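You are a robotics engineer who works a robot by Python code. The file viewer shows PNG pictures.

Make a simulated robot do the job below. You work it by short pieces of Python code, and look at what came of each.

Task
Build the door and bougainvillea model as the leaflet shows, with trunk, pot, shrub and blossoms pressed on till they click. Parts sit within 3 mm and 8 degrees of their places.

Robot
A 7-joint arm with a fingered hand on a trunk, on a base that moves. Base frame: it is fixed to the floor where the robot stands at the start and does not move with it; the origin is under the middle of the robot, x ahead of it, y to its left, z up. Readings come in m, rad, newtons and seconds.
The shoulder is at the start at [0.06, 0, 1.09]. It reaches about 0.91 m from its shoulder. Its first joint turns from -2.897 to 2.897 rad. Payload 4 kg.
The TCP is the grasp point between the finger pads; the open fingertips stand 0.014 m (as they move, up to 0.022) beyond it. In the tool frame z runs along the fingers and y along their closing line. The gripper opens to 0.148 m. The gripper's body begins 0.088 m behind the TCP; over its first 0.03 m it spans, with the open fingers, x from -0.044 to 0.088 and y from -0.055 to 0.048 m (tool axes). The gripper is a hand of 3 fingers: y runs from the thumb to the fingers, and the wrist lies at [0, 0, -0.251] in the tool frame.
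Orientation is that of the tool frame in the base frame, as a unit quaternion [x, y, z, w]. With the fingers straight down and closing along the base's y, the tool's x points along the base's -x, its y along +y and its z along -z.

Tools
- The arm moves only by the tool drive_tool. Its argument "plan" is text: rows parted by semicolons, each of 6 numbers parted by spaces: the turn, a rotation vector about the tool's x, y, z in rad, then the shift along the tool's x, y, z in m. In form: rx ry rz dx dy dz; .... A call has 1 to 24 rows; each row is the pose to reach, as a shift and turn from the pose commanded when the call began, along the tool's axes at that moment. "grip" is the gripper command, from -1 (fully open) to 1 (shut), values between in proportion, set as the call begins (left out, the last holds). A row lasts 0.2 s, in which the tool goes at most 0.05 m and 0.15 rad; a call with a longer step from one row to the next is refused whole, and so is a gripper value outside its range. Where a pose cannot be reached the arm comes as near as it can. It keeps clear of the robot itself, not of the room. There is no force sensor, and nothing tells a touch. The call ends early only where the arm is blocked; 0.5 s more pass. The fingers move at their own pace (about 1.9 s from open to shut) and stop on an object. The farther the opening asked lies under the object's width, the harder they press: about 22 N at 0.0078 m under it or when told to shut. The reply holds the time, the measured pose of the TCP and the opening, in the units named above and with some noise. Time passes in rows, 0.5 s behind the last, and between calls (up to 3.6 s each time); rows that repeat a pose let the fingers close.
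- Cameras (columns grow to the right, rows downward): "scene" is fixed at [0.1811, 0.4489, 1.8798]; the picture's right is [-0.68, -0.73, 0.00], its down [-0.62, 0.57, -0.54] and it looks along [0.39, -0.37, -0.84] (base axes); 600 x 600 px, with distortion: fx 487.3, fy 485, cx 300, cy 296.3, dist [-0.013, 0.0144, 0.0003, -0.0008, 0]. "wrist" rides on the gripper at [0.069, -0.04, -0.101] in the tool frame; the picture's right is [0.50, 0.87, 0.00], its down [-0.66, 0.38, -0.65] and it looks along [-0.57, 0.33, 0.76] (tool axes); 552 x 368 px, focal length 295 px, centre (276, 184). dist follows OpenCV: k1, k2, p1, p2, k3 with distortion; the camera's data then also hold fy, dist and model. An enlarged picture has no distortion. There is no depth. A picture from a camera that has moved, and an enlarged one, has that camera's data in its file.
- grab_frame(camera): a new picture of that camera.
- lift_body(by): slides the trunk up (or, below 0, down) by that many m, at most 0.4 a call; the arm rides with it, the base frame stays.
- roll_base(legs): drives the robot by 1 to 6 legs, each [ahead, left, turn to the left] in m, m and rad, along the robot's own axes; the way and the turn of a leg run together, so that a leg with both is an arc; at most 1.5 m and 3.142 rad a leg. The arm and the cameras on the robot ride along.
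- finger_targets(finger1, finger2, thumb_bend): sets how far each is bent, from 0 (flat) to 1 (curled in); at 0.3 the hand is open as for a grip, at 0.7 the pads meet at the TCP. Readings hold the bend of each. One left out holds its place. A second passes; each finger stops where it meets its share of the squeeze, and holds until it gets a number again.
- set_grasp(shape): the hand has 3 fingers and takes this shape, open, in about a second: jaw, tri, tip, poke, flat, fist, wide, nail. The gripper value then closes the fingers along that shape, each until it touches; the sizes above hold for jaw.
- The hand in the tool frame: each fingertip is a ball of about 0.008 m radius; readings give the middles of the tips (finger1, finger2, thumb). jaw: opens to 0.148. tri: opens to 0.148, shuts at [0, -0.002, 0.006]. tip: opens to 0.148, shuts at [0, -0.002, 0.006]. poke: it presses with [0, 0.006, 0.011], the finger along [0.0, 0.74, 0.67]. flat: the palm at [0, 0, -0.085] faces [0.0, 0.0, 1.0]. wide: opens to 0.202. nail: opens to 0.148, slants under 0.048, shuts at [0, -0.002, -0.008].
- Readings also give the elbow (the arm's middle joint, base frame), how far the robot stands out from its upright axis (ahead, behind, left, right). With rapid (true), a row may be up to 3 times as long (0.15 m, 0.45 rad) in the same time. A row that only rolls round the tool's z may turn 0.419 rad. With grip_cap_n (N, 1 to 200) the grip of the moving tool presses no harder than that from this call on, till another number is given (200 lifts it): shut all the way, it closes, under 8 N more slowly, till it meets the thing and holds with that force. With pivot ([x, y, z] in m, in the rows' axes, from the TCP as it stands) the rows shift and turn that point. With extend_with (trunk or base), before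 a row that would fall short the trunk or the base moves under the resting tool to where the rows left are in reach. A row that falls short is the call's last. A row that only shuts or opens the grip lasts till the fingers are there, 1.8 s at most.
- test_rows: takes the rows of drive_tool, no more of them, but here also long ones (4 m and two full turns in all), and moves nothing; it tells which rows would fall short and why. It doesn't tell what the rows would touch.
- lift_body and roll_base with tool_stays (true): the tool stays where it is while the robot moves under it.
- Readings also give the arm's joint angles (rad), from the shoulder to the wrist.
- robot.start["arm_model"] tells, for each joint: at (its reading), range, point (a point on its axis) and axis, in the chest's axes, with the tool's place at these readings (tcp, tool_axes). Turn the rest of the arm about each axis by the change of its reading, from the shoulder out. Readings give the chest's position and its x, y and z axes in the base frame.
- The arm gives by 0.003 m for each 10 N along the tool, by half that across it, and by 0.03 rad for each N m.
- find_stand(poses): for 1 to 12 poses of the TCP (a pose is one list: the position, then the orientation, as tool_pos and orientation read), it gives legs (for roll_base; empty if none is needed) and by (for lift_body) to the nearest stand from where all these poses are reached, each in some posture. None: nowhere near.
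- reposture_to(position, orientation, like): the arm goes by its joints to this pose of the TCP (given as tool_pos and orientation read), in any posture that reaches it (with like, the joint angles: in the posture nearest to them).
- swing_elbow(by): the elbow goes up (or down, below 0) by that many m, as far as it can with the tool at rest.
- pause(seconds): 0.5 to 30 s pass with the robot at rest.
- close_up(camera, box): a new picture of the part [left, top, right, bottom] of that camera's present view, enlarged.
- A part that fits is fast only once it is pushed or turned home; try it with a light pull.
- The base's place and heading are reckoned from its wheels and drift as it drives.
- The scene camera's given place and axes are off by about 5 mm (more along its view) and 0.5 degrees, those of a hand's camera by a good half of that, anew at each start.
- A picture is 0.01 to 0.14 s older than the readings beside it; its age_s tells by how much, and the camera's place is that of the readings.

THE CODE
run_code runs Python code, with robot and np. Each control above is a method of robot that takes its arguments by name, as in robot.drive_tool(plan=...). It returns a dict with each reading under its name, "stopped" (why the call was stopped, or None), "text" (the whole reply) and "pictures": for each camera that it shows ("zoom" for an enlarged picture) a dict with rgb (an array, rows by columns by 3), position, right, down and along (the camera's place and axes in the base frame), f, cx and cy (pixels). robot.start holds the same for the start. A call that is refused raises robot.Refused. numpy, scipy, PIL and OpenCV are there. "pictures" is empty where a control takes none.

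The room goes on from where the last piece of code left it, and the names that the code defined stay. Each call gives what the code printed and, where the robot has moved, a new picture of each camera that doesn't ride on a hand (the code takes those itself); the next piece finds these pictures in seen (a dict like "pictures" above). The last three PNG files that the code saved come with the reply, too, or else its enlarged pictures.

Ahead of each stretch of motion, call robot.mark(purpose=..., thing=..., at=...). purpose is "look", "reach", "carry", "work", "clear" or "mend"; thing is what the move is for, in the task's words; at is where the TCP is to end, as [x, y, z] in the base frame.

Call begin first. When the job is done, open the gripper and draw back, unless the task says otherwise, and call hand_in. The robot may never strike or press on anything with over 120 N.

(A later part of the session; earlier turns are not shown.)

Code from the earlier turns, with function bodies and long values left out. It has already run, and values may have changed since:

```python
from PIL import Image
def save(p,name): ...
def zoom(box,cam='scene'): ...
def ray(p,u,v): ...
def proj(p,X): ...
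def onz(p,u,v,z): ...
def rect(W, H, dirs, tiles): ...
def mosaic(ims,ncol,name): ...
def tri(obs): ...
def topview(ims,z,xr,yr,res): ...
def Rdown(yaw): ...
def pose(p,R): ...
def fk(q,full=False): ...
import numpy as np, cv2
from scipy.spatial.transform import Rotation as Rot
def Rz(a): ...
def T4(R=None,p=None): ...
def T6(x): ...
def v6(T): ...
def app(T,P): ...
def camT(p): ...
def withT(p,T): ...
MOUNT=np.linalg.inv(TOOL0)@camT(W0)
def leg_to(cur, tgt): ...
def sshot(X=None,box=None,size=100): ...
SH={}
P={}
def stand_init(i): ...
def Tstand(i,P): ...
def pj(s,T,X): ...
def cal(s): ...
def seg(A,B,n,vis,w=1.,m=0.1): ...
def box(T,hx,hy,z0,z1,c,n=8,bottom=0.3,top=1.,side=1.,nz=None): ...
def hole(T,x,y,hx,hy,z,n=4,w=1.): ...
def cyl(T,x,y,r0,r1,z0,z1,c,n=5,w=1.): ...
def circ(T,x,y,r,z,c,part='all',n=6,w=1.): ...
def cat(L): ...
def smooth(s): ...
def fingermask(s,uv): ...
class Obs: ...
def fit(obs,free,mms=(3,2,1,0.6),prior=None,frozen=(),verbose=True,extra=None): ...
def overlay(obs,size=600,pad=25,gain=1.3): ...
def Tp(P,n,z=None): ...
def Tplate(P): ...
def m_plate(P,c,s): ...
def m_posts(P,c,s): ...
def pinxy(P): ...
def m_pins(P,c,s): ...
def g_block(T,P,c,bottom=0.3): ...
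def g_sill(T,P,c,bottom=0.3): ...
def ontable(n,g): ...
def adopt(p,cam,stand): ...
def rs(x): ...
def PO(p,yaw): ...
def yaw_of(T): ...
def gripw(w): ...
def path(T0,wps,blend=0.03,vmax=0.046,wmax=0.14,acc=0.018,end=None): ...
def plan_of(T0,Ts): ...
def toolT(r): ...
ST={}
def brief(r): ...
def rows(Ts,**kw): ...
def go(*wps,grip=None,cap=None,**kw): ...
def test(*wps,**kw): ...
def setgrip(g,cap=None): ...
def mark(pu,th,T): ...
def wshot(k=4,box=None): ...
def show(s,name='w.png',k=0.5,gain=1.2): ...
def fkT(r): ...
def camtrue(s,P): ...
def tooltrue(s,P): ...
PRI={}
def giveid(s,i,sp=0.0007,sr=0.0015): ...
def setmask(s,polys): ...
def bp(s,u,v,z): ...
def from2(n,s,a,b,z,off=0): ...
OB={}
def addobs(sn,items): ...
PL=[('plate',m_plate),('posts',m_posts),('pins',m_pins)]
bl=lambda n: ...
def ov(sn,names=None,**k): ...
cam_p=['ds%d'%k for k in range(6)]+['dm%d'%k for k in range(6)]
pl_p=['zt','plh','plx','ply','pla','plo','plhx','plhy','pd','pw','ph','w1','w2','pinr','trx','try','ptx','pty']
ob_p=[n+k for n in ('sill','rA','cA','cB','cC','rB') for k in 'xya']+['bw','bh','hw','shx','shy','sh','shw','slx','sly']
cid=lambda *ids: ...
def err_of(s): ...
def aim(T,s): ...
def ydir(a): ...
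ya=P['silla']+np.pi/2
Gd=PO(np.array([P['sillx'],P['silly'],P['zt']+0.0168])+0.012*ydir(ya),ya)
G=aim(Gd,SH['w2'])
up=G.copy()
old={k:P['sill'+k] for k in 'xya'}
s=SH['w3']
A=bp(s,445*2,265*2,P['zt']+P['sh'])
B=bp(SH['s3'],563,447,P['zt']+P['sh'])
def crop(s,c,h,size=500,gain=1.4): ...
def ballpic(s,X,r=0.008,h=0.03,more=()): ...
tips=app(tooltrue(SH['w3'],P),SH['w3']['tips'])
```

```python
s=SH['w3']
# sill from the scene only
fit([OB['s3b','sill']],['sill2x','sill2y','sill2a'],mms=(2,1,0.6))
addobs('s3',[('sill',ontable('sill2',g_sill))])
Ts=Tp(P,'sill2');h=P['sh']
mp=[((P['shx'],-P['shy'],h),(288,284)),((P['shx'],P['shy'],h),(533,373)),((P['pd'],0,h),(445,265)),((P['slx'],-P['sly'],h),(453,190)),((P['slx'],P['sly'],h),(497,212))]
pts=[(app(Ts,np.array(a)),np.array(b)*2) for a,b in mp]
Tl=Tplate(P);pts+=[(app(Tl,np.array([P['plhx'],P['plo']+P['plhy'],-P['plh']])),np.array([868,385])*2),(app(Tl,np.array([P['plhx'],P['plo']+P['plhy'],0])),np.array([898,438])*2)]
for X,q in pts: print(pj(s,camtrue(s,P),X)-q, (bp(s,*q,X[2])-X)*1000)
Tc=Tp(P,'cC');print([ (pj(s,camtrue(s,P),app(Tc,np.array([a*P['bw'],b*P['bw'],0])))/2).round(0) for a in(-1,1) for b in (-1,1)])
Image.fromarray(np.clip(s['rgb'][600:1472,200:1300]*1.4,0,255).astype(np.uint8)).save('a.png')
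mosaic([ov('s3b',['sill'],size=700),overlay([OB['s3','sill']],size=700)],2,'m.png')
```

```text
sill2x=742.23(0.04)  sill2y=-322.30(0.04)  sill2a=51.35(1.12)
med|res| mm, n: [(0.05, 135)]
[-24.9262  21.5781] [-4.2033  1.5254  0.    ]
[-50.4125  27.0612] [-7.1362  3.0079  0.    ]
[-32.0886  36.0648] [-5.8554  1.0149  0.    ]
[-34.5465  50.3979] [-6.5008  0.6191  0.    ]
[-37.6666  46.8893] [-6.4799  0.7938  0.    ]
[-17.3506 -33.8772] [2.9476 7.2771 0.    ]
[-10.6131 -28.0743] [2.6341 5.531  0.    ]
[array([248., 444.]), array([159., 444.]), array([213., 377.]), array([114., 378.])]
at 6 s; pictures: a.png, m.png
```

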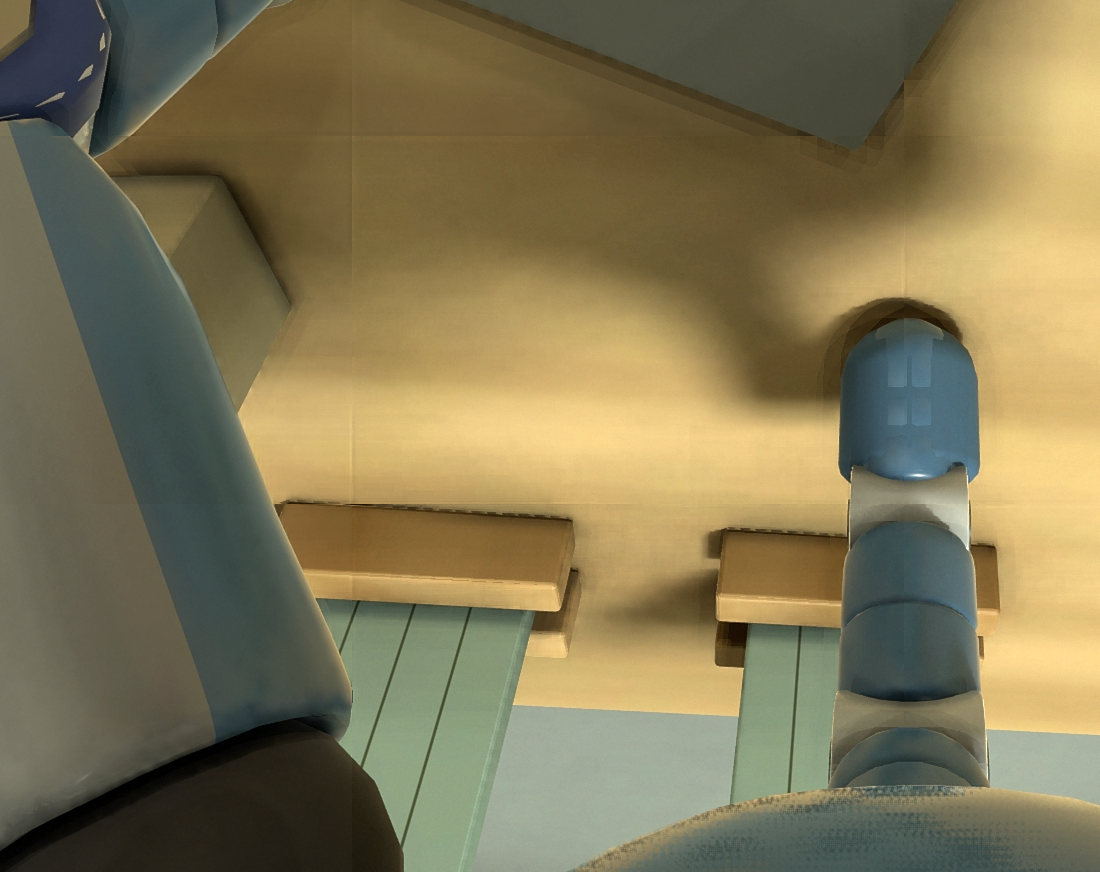

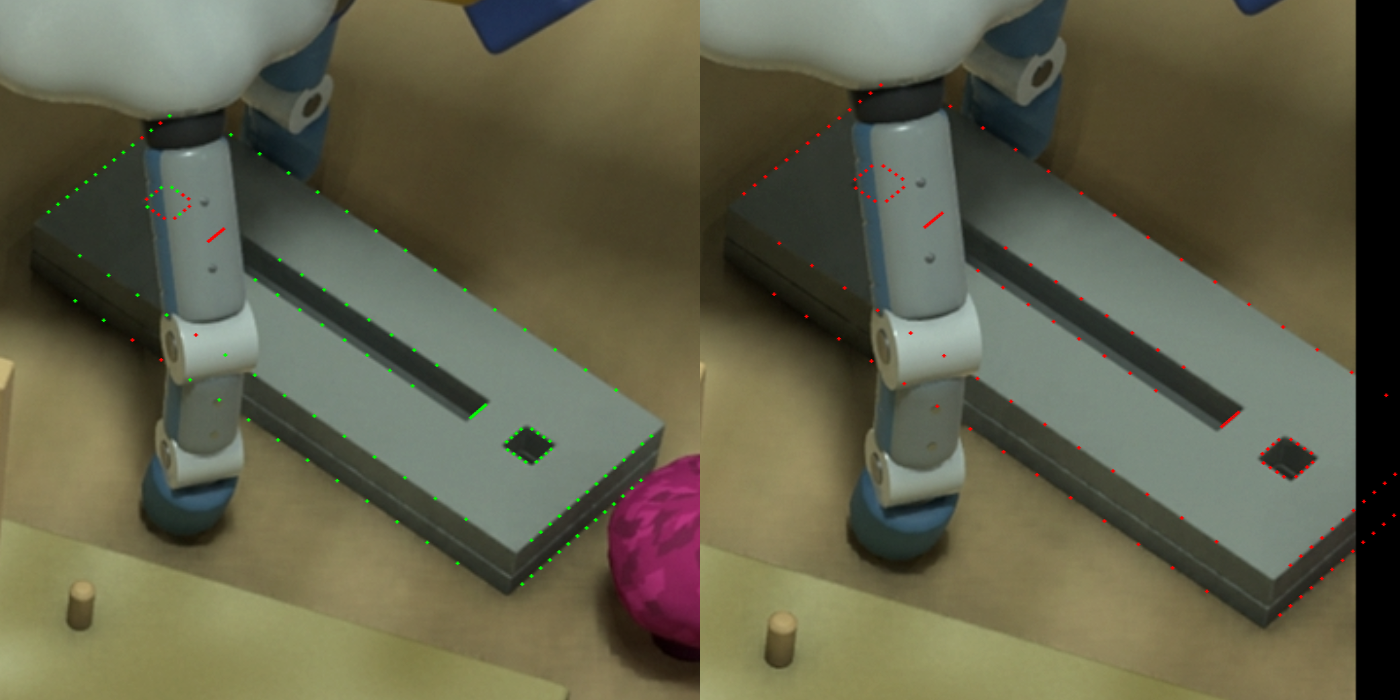

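```python
r=robot.pause(seconds=0.5);ST['r']=r;print(r['text'])
SH['w3n']=wshot();SH['s3n']=sshot(box=[320,160,420,260])
print(SH['w3n']['age_s'],SH['w3']['age_s'],SH['s3n']['age_s'],v6(np.linalg.inv(SH['w3']['tool'])@SH['w3n']['tool'])*1000)
show(SH['w3n']);mosaic([SH['s3b'],SH['s3n']],2,'m.png')
```

```text
t: 6.7
tool_pos: [0.7916, -0.2922, 0.8831]
orientation: [-0.018, 1.0, 0.0, 0.002]
width: 0.1097
shape: jaw
bend: [0.4, 0.4, 0.4]
fingertips: [[0.0553, 0.0323, 0.0061], [-0.0539, 0.0321, 0.0059], [0.0002, -0.0626, 0.0054]]
joint angles: [-2.0, -1.07, -2.211, 1.297, -0.862, 1.183, -1.312]
elbow: [0.489, -0.3558, 1.2296]
trunk travel left (down, up): [-0.525, 0.065]
robot x, y, heading: [0.1776, -0.2072, 0.452]
stands out: [0.597, 0.348, 0.327, 0.422]
chest position: [0.1786, -0.2096, 1.0902]
chest axes: [[0.8997, 0.4364, 0.0002], [-0.4364, 0.8997, -0.0001], [-0.0003, 0.0, 1.0]]
0.027 0.019 0.065 [-0.0067 -0.0357  0.0253 -1.5716 -0.1711 -0.0808]
at 7 s; pictures: scene, w.png, m.png
```

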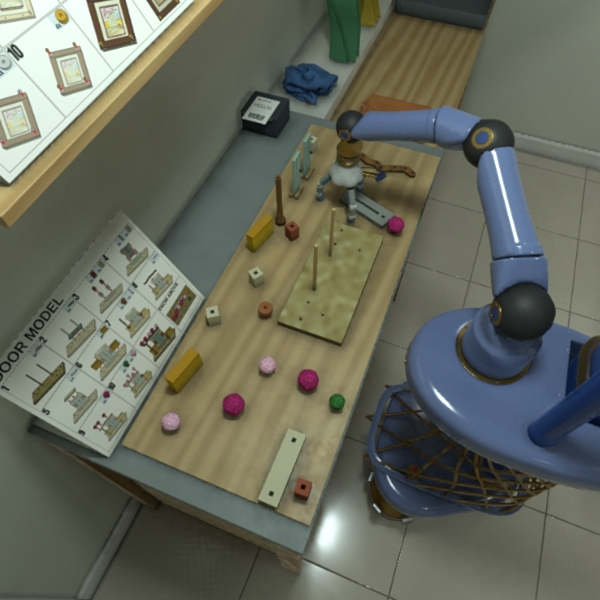

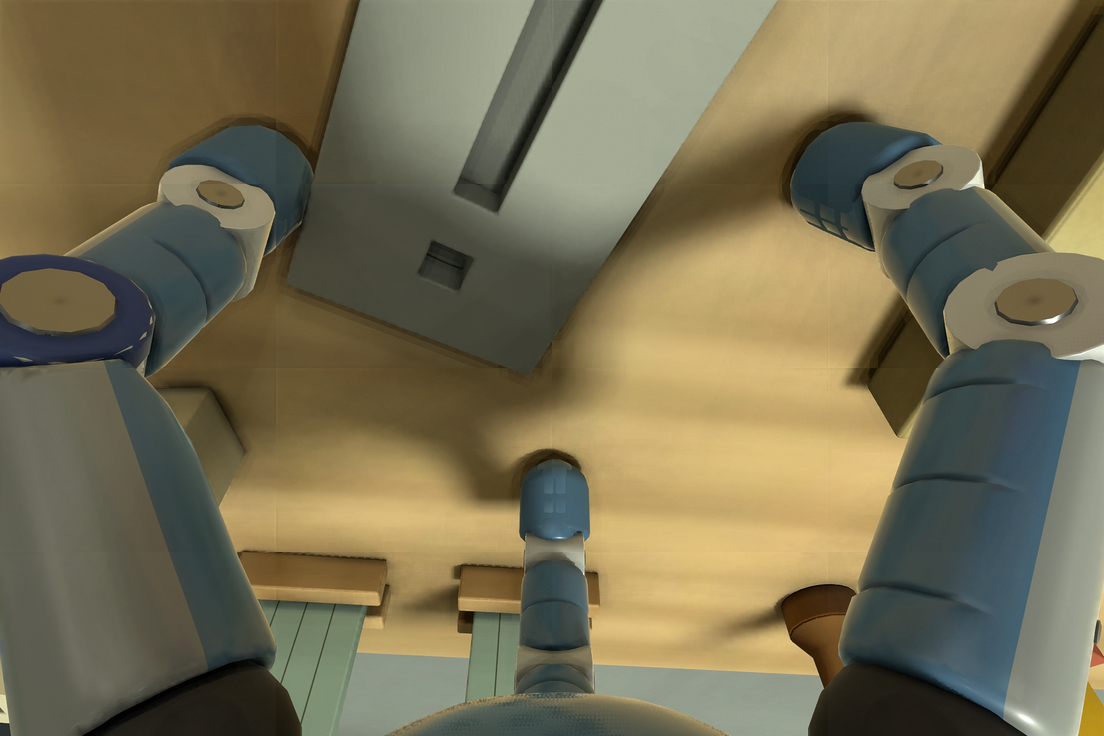

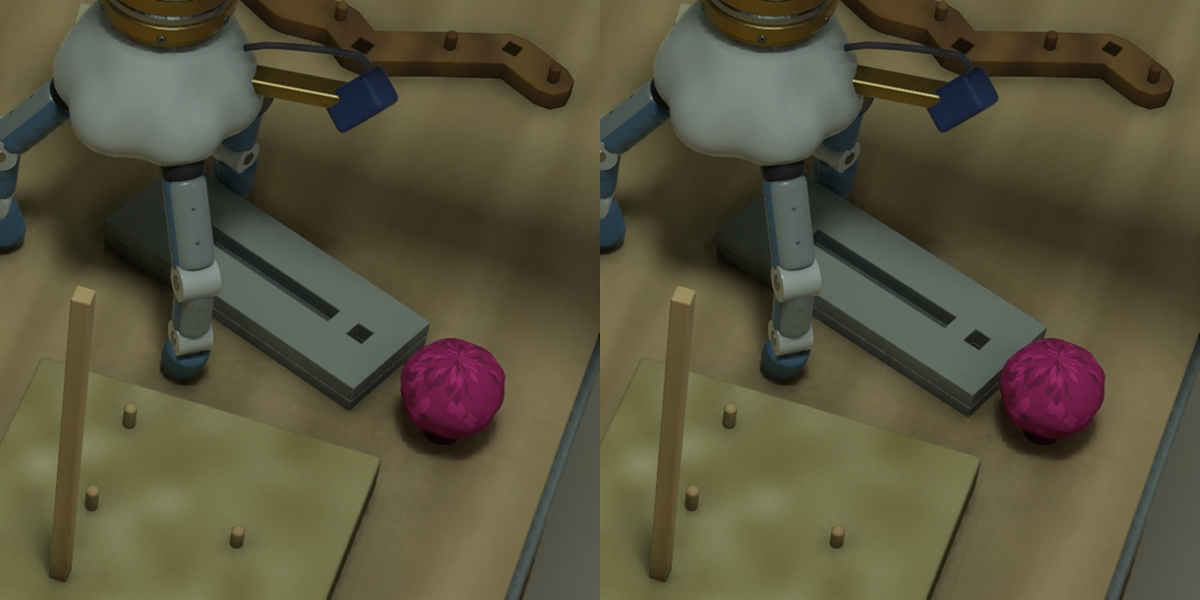

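```python
for k in list(OB):
    if k[0] in ('w3','s3','s3b'): del OB[k]
SH['w3']=SH['w3n'];s=SH['w3'];giveid(s,'w3');s['mask']=SH['w2']['mask']
P['sill2x']-=0.0055;P['sill2y']+=0.0005
addobs('s3n',[('sill',ontable('sill2',g_sill))]);fit([OB['s3n','sill']],['sill2x','sill2y','sill2a'],mms=(3,2,1,0.6))
Ts=Tp(P,'sill2')
pts=[(app(Ts,np.array(a)),np.array(b)*2) for a,b in mp]+pts[-2:]
for X,q in pts: print(pj(s,camtrue(s,P),X)-q, (bp(s,*q,X[2])-X)*1000)
addobs('w3',[('sill',ontable('sill2',g_sill)),bl('cC'),PL[0]])
mosaic([ov('w3',size=1200)],1,'a.png')
def onfinger(s,u,v,i,off,tool):
    az=np.radians([30,150,270][i]);er=np.array([np.cos(az),np.sin(az),0]);et=np.array([-er[1],er[0],0])
    o,d=ray(cal(s),u,v);Ti=np.linalg.inv(tool);o=app(Ti,o);d=Ti[:3,:3]@d
    t0=np.sign(o@et)*off;X=o+d*(t0-o@et)/(d@et);return np.array([X@er,X[2]])*1000
tl=tooltrue(s,P)
print('scene f2',[onfinger(SH['s3'],u,v,1,o,tl) for u,v,o in [(110,226,.011),(100,289,.010),(117,343,0),(143,325,0),(128,283,0),(82,298,0)]])
for nm in('w1','w2','w3'):
    s_=SH[nm];t_=tooltrue(s_,P)
    d={'w1':[(100,300),(128,152),(1010,302),(972,151)],'w2':[(58,300),(225,196),(1032,302),(915,174)],'w3':[(58,300),(219,194),(1036,301),(918,174)]}[nm]
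    print(nm,[onfinger(s_,u*2,v*2,i,o,t_) for (u,v),i,o in zip(d,(2,2,0,0),(.011,.010,.011,.010))])
```

```text
sill2x=734.18(0.04)  sill2y=-323.78(0.04)  sill2a=78.89(1.18)
med|res| mm, n: [(0.07, 137)]
[  0.045 -25.169] [3.1389 0.8666 0.    ]
[ -9.7296 -17.6831] [1.8174 2.43   0.    ]
[  1.4023 -20.2664] [2.2676 0.904  0.    ]
[ -2.101  -17.5966] [1.475  0.9248 0.    ]
[ -1.5006 -19.9389] [1.7524 1.1114 0.    ]
[-17.6283 -34.3978] [2.9977 7.4074 0.    ]
[-10.8001 -28.6025] [2.6901 5.6497 0.    ]
scene f2 [array([ 67.8622, -43.0321]), array([70.6617, -8.9122]), array([65.0772, 28.6657]), array([55.3927, 16.1799]), array([62.1311, -4.426 ]), array([79.5521,  8.2417])]
w1 [array([ 65.3694, -45.5712]), array([ 77.2758, -15.3726]), array([ 64.3837, -45.7166]), array([ 75.9848, -14.0992])]
w2 [array([ 68.2869, -47.6964]), array([ 63.8981, -15.4678]), array([ 65.9361, -46.8518]), array([ 68.4631, -13.3713])]
w3 [array([ 68.2869, -47.6964]), array([ 64.6942, -15.6368]), array([ 66.2864, -46.9166]), array([ 68.7418, -13.706 ])]
at 7 s; pictures: a.png
```

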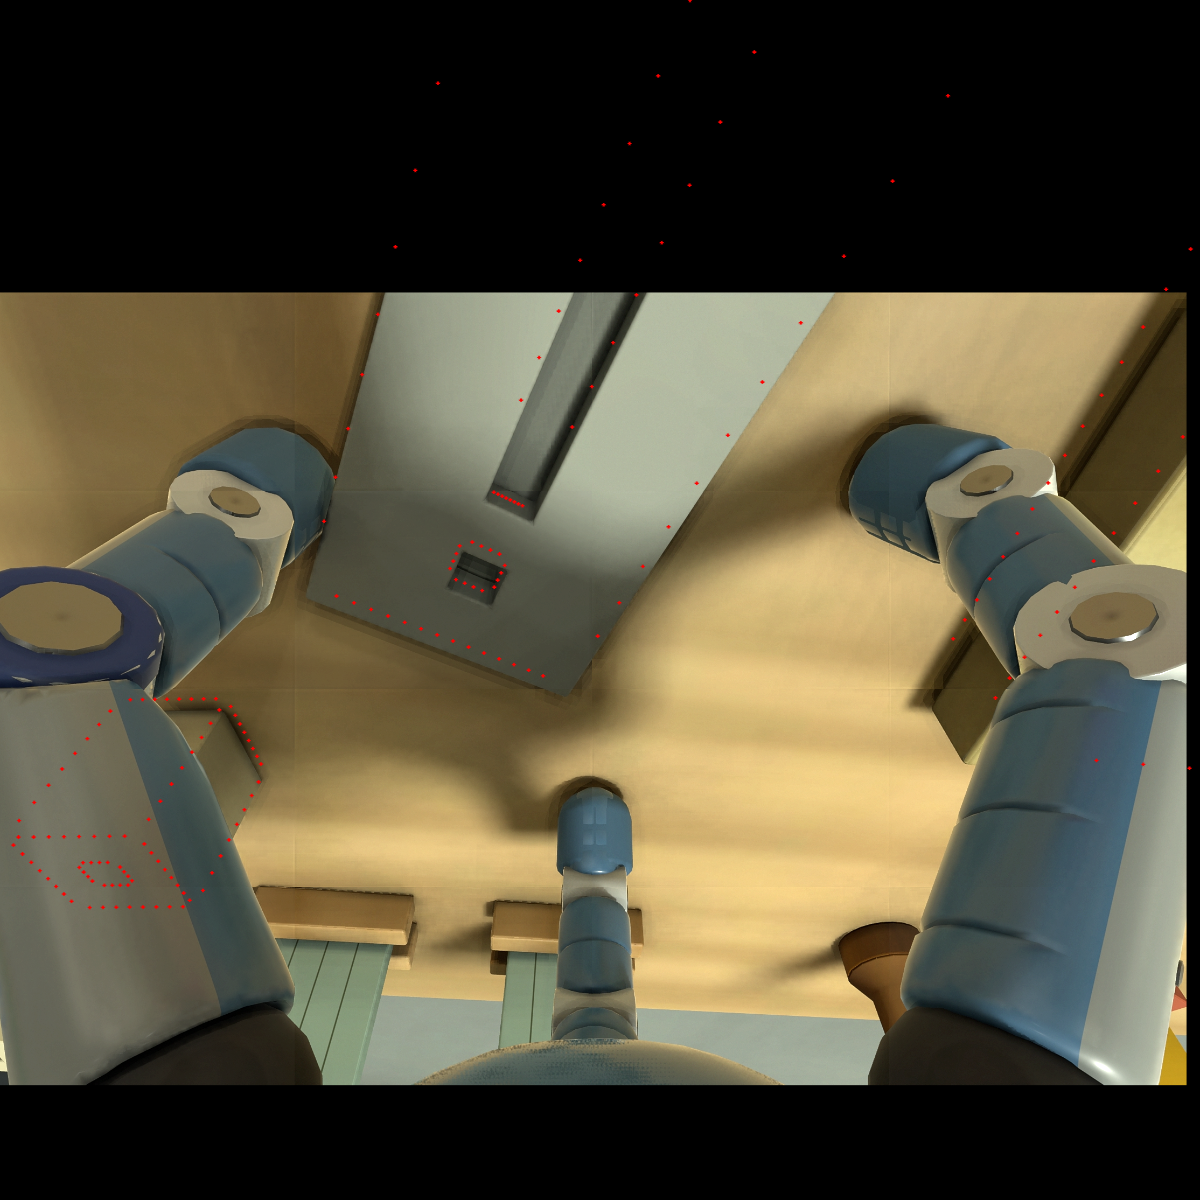

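```python
for nm in ('w1','w2','w3'): giveid(SH[nm],nm,0.0013,0.002)
for k in 'abcd': giveid(SH['w0'+k],'w0',0.0013,0.002)
P['cw3_2']=0.0035
fit([o for k,o in OB.items() if k[0]=='w3'],cid('w3'),mms=(2.5,1.5,1),prior={k:(P[k],v[1]*2) for k,v in PRI.items()})
fit(list(OB.values()),cam_p+['st0x','st0y','st0a']+pl_p+ob_p+['sill2x','sill2y','sill2a']+cid('w0','w1','w2','w3'),mms=(1.0,0.6),prior=PRI)
for nm in ('w2','w3'):
    s=SH[nm];Ti=np.linalg.inv(tooltrue(s,P));print(nm,'cam',v6(Ti@s['tool'])*1000,'read',v6(Ti@s['read'])*1000,'cmd',v6(Ti@s['cmd'])*1000)
mosaic([ov('w3',size=1000)],1,'a.png')
```

```text
cw3_0=0.51(0.05)  cw3_1=-0.69(0.02)  cw3_2=3.47(0.05)  cw3_3=3.98(1.45)  cw3_4=2.21(1.11)  cw3_5=-0.36(0.39)
med|res| mm, n: [(0.04, 56), (0.07, 18), (0.22, 10)]
ds0=3.59(2.70)  ds1=-0.84(2.21)  ds2=-2.22(4.29)  ds3=-3.74(0.25)  ds4=-0.77(1.30)  ds5=0.40(2.04)  dm0=-0.67(1.62)  dm1=0.07(1.74)  dm2=0.93(2.37)  dm3=0.06(1.08)  dm4=0.85(1.80)  dm5=3.28(1.98)  st0x=2.17(1.99)  st0y=3.28(1.82)  st0a=4.03(2.25)  zt=863.68(2.60)  plh=21.15(0.10)  plx=654.66(1.85)  ply=-72.61(1.94)  pla=-1130.60(2.41)  plo=-30.50(0.11)  plhx=169.82(0.59)  plhy=79.46(0.28)  pd=56.03(0.19)  pw=3.73(0.02)  ph=175.31(0.61)  w1=96.16(0.34)  w2=146.23(0.51)  pinr=2.92(0.02)  trx=-115.30(0.41)  try=-44.02(0.17)  ptx=100.21(0.35)  pty=-65.08(0.24)  sillx=792.67(1.92)  silly=-301.99(1.83)  silla=35.02(2.44)  rAx=804.83(1.95)  rAy=-108.14(1.97)  rAa=-1673.85(3.09)  cAx=755.22(2.00)  cAy=58.00(2.22)  cAa=-1722.83(3.94)  cBx=739.06(2.14)  cBy=203.60(2.54)  cBa=-2068.30(3.66)  cCx=887.52(2.07)  cCy=-359.25(1.91)  cCa=3710.54(3.26)  rBx=311.76(2.51)  rBy=315.05(2.81)  rBa=3638.27(3.98)  bw=13.86(0.05)  bh=42.54(0.16)  hw=4.48(0.02)  shx=74.91(0.26)  shy=27.89(0.10)  sh=15.45(0.08)  shw=4.47(0.02)  slx=40.71(0.14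)  sly=4.53(0.02)  sill2x=733.86(1.86)  sill2y=-323.28(1.79)  sill2a=78.35(2.50)  cw0_0=-0.10(1.27)  cw0_1=0.15(1.27)  cw0_2=-0.70(0.74)  cw0_3=-0.71(1.05)  cw0_4=-0.39(1.07)  cw0_5=-0.25(1.95)  cw1_0=-1.14(0.96)  cw1_1=-0.16(0.96)  cw1_2=0.09(0.73)  cw1_3=-0.42(1.04)  cw1_4=-2.71(1.05)  cw1_5=1.01(1.14)  cw2_0=0.25(0.82)  cw2_1=0.28(0.80)  cw2_2=-1.18(0.68)  cw2_3=-0.33(1.08)  cw2_4=2.65(1.19)  cw2_5=0.19(1.14)  cw3_0=0.73(0.82)  cw3_1=-0.46(0.80)  cw3_2=1.91(0.83)  cw3_3=0.80(1.41)  cw3_4=0.86(1.28)  cw3_5=-0.53(1.18)
med|res| mm, n: [(0.11, 142), (0.13, 104), (0.15, 60), (0.04, 102), (0.08, 88), (0.08, 67), (0.11, 88), (0.21, 65), (0.21, 11), (0.09, 30), (0.19, 54), (0.26, 8), (0.2, 30), (0.24, 42), (0.06, 62), (0.05, 77), (0.13, 64), (0.07, 120), (0.15, 30), (0.12, 88), (0.04, 41), (0.13, 30), (0.05, 140), (0.1, 88), (0.05, 88), (0.07, 88), (0.09, 88), (0.06, 88), (0.13, 17), (0.04, 17), (0.04, 101), (0.06, 59), (0.1, 64), (0.06, 137), (0.02, 56), (0.04, 18), (0.24, 10)]
w2 cam [-0.2511 -0.28    1.1834  0.3271 -2.6466 -0.1866] read [ 1.7734 -0.861  -0.4062 -0.0574 -3.1679 -0.7238] cmd [ 2.3794 -0.7426 -2.1029  1.968  -5.1421 -0.9019]
w3 cam [-0.7298  0.4563 -1.9074 -0.8024 -0.8629  0.5259] read [ 0.8002 -0.8247 -0.7729  0.3542 -0.7055 -0.6857] cmd [ 2.0013  0.4377  0.6672  1.9547 -1.5032 -0.2281]
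at 7 s; pictures: a.png
```

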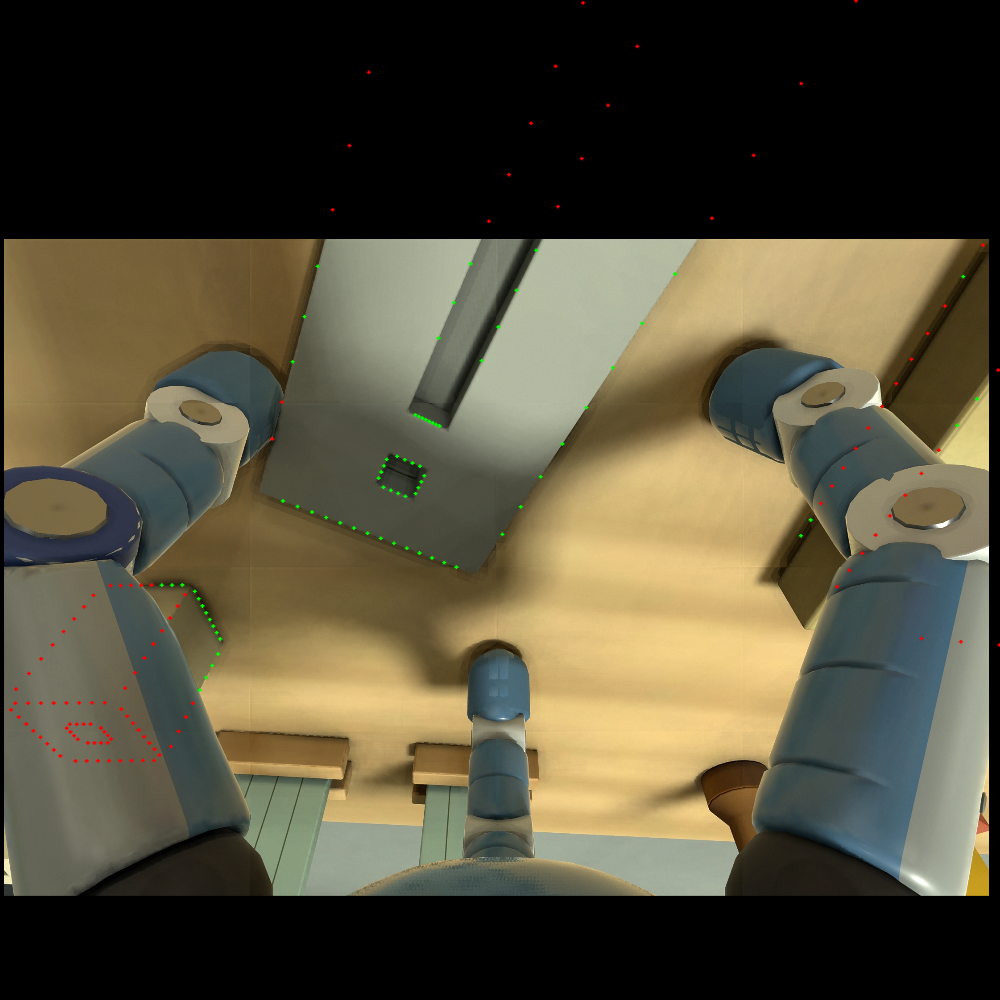

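```python
def meanT(A,B): return A@T6(0.5*v6(np.linalg.inv(A)@B))
ya=P['sill2a']+np.pi/2
Gd=PO(np.array([P['sill2x'],P['sill2y'],P['zt']+0.0225])+0.016*ydir(ya),ya)
H=aim(Gd,SH['w2']);H[2,3]+=0.028
up=ST['cmd'].copy();up[2,3]+=0.038
mark('mend','grey door sill',H)
go(up,H,grip=gripw(0.124),blend=0.02)
SH['w4']=s=wshot();show(s);giveid(s,'w4',0.0013,0.002);print(s['tips'])
```

```text
t 8.0 pos [0.7293, -0.3096, 0.916] w 0.1246 q [-1.81, -0.902, -2.142, 1.578, -0.824, 1.122, -1.328] elbow [0.4332, -0.3772, 1.2834] stopped None
["joints allow a turn about the tool's z of: [4.538, -1.92]"]
[[ 0.0599  0.0348  0.0061]
 [-0.061   0.0351  0.0064]
 [-0.0004 -0.0697  0.0062]]
at 8 s; pictures: scene, w.png
```

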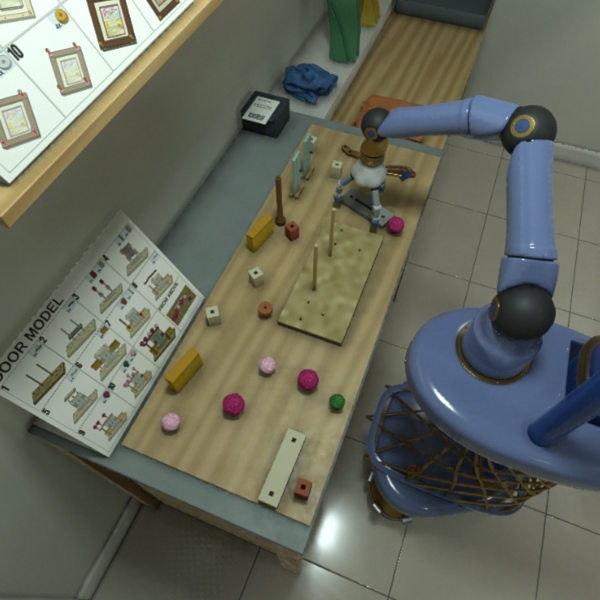

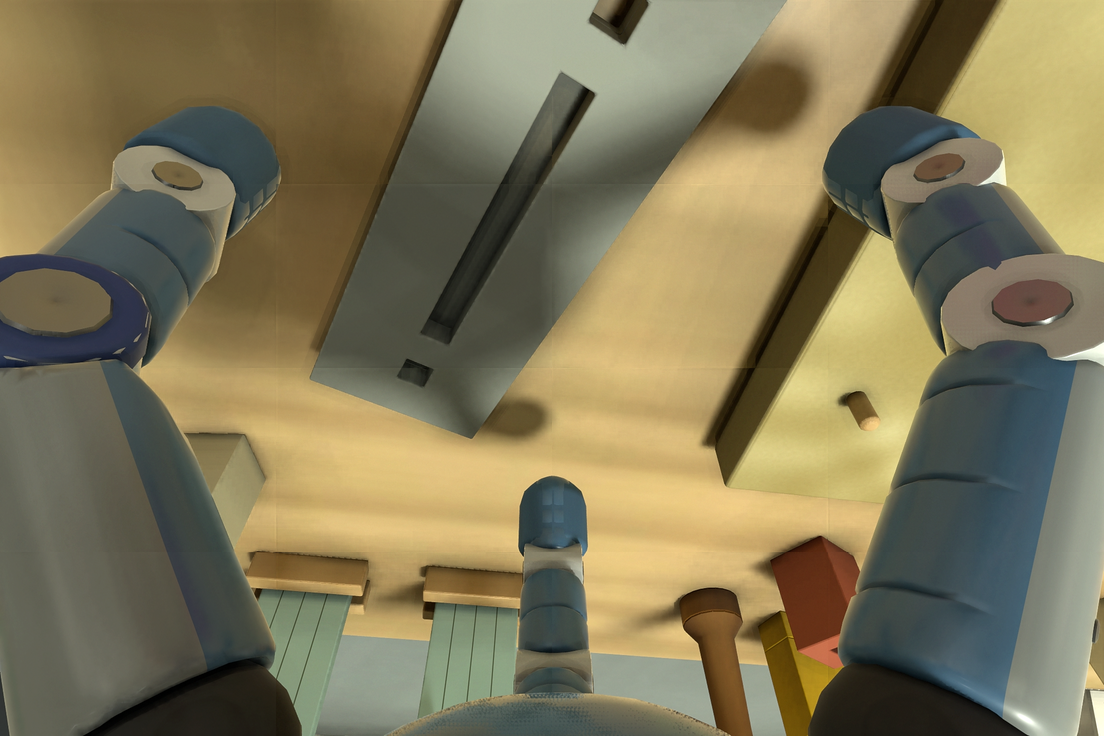

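```python
def fingerchain(r):
    rm=np.interp(r,[0.008,0.03,0.06,0.082],[0.040,0.056,0.0665,0.065]);zm=np.interp(r,[0.008,0.03,0.06,0.082],[-0.038,-0.041,-0.046,-0.0456])
    rd=np.interp(r,[0.008,0.06,0.082],[0.020,0.067,0.0766]);zd=-0.013
    rt=np.interp(r,[0.008,0.06,0.082],[0.007,0.058,0.083])
    return [(0.034,-0.088,0.013),(rm,zm,0.0145),(rd,zd,0.0125),(rt,0.008,0.0115)]
def automask(s,grow=0.0):
    m=np.zeros((736,1104),np.uint8);Tc=MOUNT@T6(np.array([P['dm%d'%k] for k in range(6)]));a=np.linspace(0,2*np.pi,24)
    for tip in s['tips']:
        r=np.hypot(*tip[:2]);er=np.r_[tip[:2]/r,0];ch=fingerchain(r)
        for A,B in zip(ch[:-1],ch[1:]):
            for t in np.linspace(0,1,12):
                rr,z,R=np.array(A)*(1-t)+np.array(B)*t;X=er*rr+[0,0,z];d=X-Tc[:3,3];d/=np.linalg.norm(d)
                e1=np.cross(d,[0,0,1]);e1/=np.linalg.norm(e1);e2=np.cross(d,e1);Q=X+(R+grow)*(np.cos(a)[:,None]*e1+np.sin(a)[:,None]*e2)
                if ((Q-Tc[:3,3])@Tc[:3,2]).min()<0.004: continue
                uv=pj(s,Tc,Q)*1104/s['rgb'].shape[1];cv2.fillPoly(m,[np.clip(uv,-5000,5000).astype(np.int32)],1)
    m[690:]=1;s['mask']=m
def showmask(s,name='w.png'):
    im=np.ascontiguousarray(cv2.resize(np.clip(s['rgb']*1.2,0,255).astype(np.uint8),(1104,736),interpolation=cv2.INTER_AREA))
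    cs,_=cv2.findContours(s['mask'],cv2.RETR_LIST,cv2.CHAIN_APPROX_SIMPLE);cv2.drawContours(im,cs,-1,(255,0,0),1);Image.fromarray(im).save(name)
NS=[10]
def look(name=None,box=None):
    s=wshot(box=box);NS[0]+=1;name=name or 'w%d'%NS[0];s['cam_tool']=s['tool'].copy()
    m=meanT(s['tool'],s['read']);m[:3,:3]=s['tool'][:3,:3];s['tool']=m
    giveid(s,name,0.0012,0.002);automask(s);SH[name]=s;s['name']=name;return s
def locate(s,items,free=(),mms=(4,2.5,1.2,0.6),prior=None,verbose=True):
    addobs(s['name'],items);o=[OB[s['name'],n] for n,f in items];pr=dict(PRI);pr.update(prior or {})
    fit(o,cid(s['id'])+list(free),mms=mms,prior=pr,verbose=verbose);return o
s=SH['w4'];s['name']='w4';automask(s);showmask(s)
o=locate(s,[('sill',ontable('sill2',g_sill)),PL[0],PL[2],bl('rA')])
print('sill in tool',v6(np.linalg.inv(tooltrue(s,P))@Tp(P,'sill2')@T4(np.diag([-1,1,-1.])))*1000)
print(v6(err_of(s))*1000)
mosaic([overlay(o,size=900)],1,'a.png')
```

```text
cw4_0=0.04(0.03)  cw4_1=1.31(0.03)  cw4_2=0.18(0.05)  cw4_3=0.75(0.67)  cw4_4=-0.09(0.65)  cw4_5=-1.66(0.22)
med|res| mm, n: [(0.05, 97), (0.12, 37), (0.16, 9), (0.13, 17)]
sill in tool [ -1.1812 -16.4464  52.0043  -3.7313   5.9137  -2.5174]
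[-0.9303  1.3866  0.6702  1.7724 -0.7674  3.4155]
at 8 s; pictures: w.png, a.png
```

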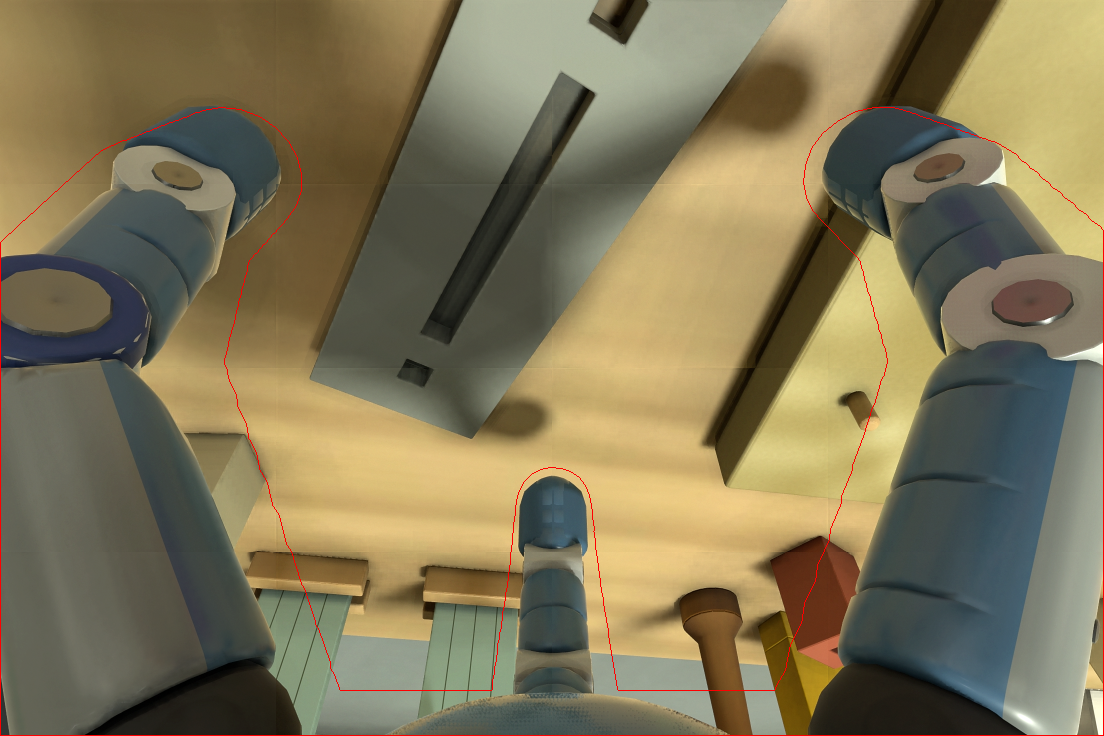

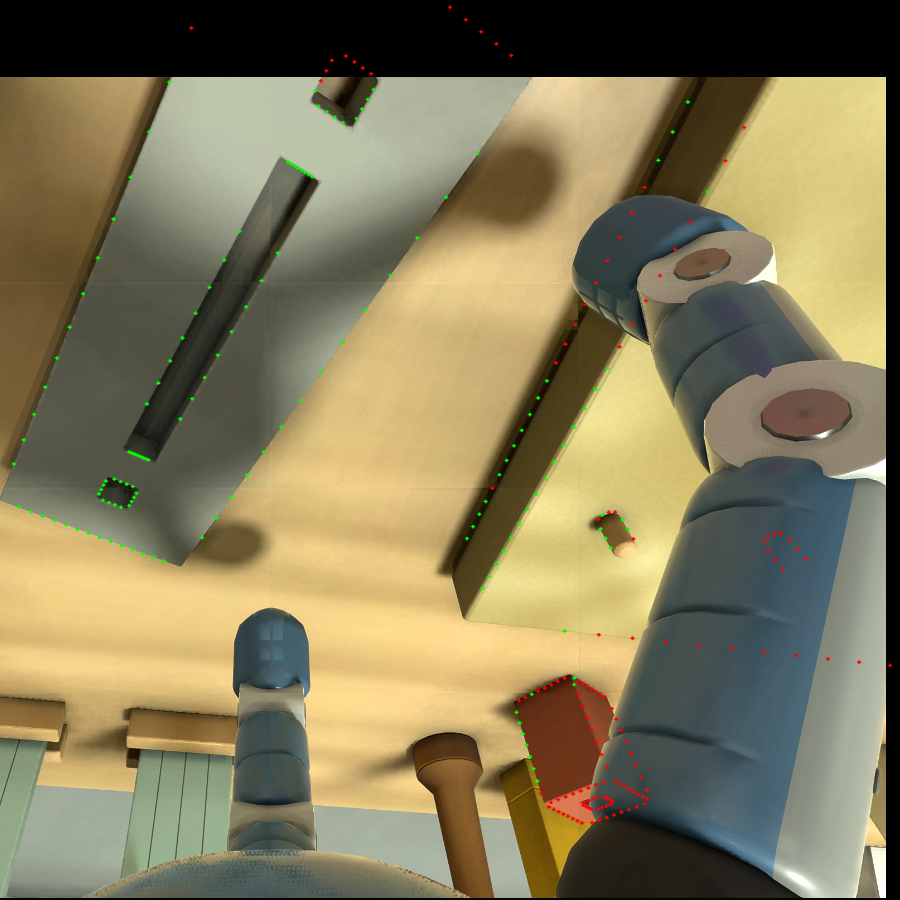

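```python
def fingerchain(r):
    rm=np.interp(r,[0.008,0.03,0.06,0.082],[0.040,0.056,0.0665,0.065]);zm=np.interp(r,[0.008,0.03,0.06,0.082],[-0.038,-0.041,-0.046,-0.0456])
    rd=np.interp(r,[0.008,0.06,0.082],[0.020,0.067,0.0766]);zd=-0.013
    rt=np.interp(r,[0.008,0.06,0.082],[0.007,0.059,0.084])
    return [(0.036,-0.088,0.0115),(rm,zm,0.012),(rd,zd,0.0125),(rt,0.009,0.0118)]
G=aim(Gd,SH['w4'])
mark('reach','grey door sill',G)
go(G,acc=0.01,end=0.004)
setgrip(1,cap=16)
s=look('w5');showmask(s);SH['s5']=sshot(G[:3,3]+[0,0,0.03],size=80);save(SH['s5'],'a.png')
```

```text
t 9.2 pos [0.7311, -0.3093, 0.8853] w 0.1246 q [-1.827, -0.956, -2.173, 1.581, -0.867, 1.082, -1.312] elbow [0.4417, -0.3834, 1.2693] stopped None
["joints allow a turn about the tool's z of: [4.538, -1.92]"]
t 12.1 pos [0.731, -0.3091, 0.8856] w 0.0739 q [-1.827, -0.955, -2.173, 1.583, -0.867, 1.082, -1.312] elbow [0.4417, -0.3834, 1.2693] stopped None
["joints allow a turn about the tool's z of: [4.538, -1.92]"]
[[0.0333, 0.0188, 0.006], [-0.0356, 0.0205, 0.0063], [0.0002, -0.0512, 0.0062]] [0.53, 0.52, 0.47]
at 12 s; pictures: scene, w.png, a.png
```

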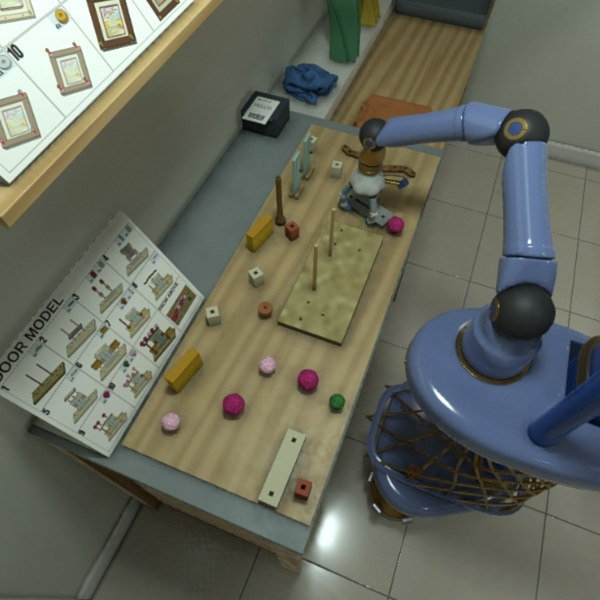

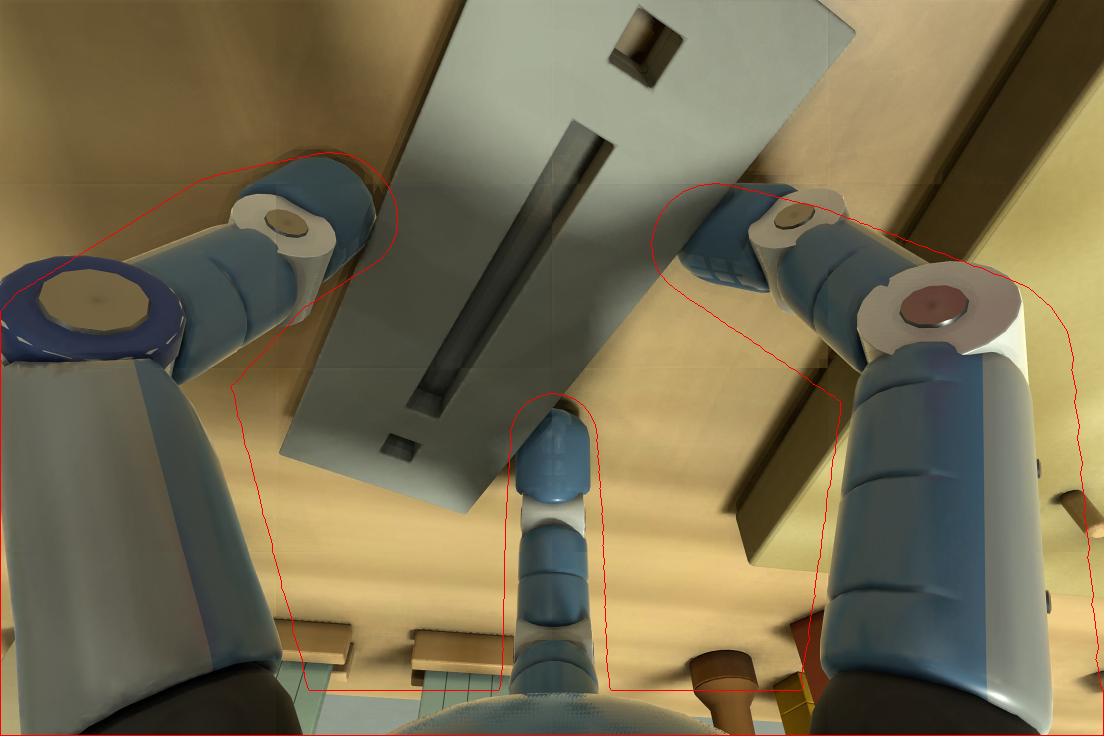

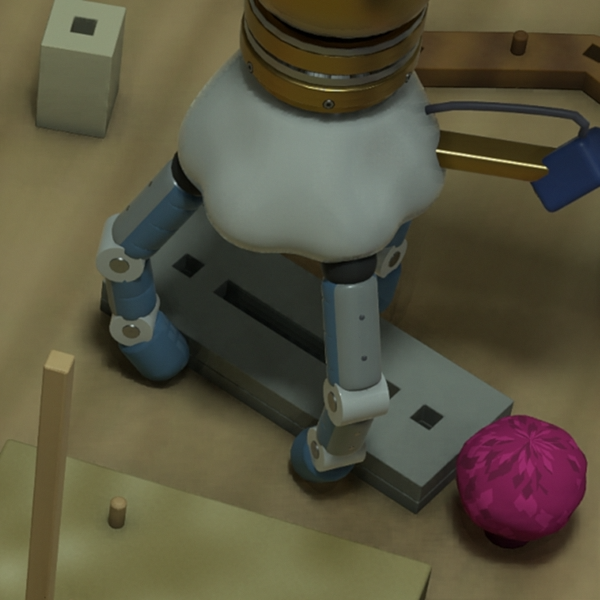

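```python
FLIP=T4(np.diag([-1,1,-1.]))
def Theld(P,n): return T6(np.array([P['%s_%d'%(n,k)] for k in range(6)]))@HB[n]
HB={}
def newheld(n,Tin):
    # Tin: object pose in the tool frame; the parameters are a small change in the tool frame
    HB[n]=Tin.copy()
    for k in range(6): P['%s_%d'%(n,k)]=0.
    return ['%s_%d'%(n,k) for k in range(6)]
def held(n,g,ref=None,**kw): return lambda P,c,s: g(tooltrue(ref or s,P)@Theld(P,n),P,c,**kw)
def eul(T): return np.r_[T[:3,3]*1000,np.degrees(Rot.from_matrix(T[:3,:3]).as_rotvec())].round(2)
s=SH['w5']
hp=newheld('hs',np.linalg.inv(tooltrue(s,P))@Tp(P,'sill2'))
o=[Obs(s,held('hs',g_sill))];fit(o,hp,mms=(3,2,1,0.6));print(eul(Theld(P,'hs')@FLIP))
mosaic([overlay(o,size=800)],1,'a.png')
locate(s,[PL[0],PL[2],bl('rA')],mms=(2,1,0.6));print(eul(tooltrue(s,P)@Theld(P,'hs')),P['zt'])
# goal over the posts
Tg=Tplate(P)@T4(None,[0,0,P['ph']+0.015])
Gt=Tg@np.linalg.inv(Theld(P,'hs'));print(Gt,np.degrees(yaw_of(Gt)))
a=ST['cmd'].copy();a[2,3]+=0.06
b=PO([0.715,-0.25,1.11],np.radians(70))
c=aim(Gt,SH['w4']);c2=c.copy();c2[2,3]+=0.015
test(a,b,c2,c)
```

```text
hs_0=0.51(0.03)  hs_1=-0.85(0.03)  hs_2=-0.88(0.07)  hs_3=-0.17(2.07)  hs_4=1.83(0.92)  hs_5=-4.22(0.42)
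med|res| mm, n: [(0.05, 97)]
[ -0.47 -15.2   21.51  -0.02   0.11   0.11]
cw5_0=-0.27(0.15)  cw5_1=1.08(0.30)  cw5_2=1.17(0.33)  cw5_3=-0.26(1.78)  cw5_4=2.93(1.49)  cw5_5=3.62(1.13)
med|res| mm, n: [(0.11, 29), (0.02, 2), (0.52, 6)]
[ 733.51 -323.07  863.37    0.01    0.27    4.52] 0.8636773259696857
[[-0.4278  0.9039  0.0005  0.6682]
 [ 0.9039  0.4278 -0.002  -0.0656]
 [-0.002  -0.0004 -1.      1.0966]
 [ 0.      0.      0.      1.    ]] 25.329504682250967
13 rows
every row is in reach
fingertips at the last pose, as now bent (base frame): [[0.67, -0.029, 1.091], [0.702, -0.09, 1.092], [0.621, -0.089, 1.091]]
at 12 s; pictures: scene, a.png
```

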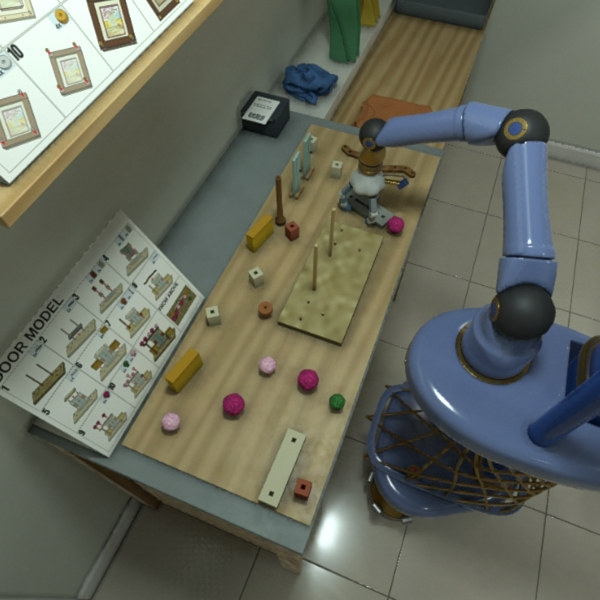

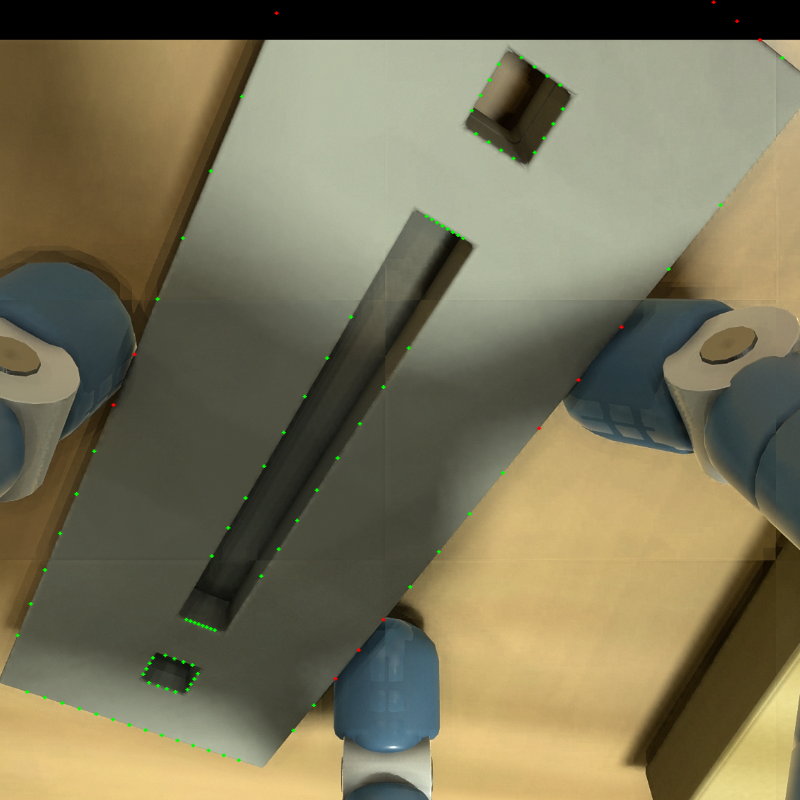

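```python
Xm,e=tri([(cal(SH['w1']),798,80),(cal(SH['sb7']),333,268)]);print(Xm,e)
a=ST['cmd'].copy();a[:3,3]+=[0.012,0,0.05]
mark('carry','grey door sill',c)
go(a,b,c2,c,blend=0.04)
s=look('w6');showmask(s);SH['s6']=sshot(Tg[:3,3],size=100);save(SH['s6'],'a.png')
```

```text
[ 0.6301 -0.321   0.892 ] [0.21, 0.21]
t 15.3 pos [0.6678, -0.0677, 1.0972] w 0.0002 q [-2.21, -0.429, -2.136, 1.573, -0.374, 1.34, 0.124] elbow [0.3872, -0.2281, 1.3882] stopped None
["joints allow a turn about the tool's z of: [2.967, -3.665]"]
at 15 s; pictures: scene, w.png, a.png
```

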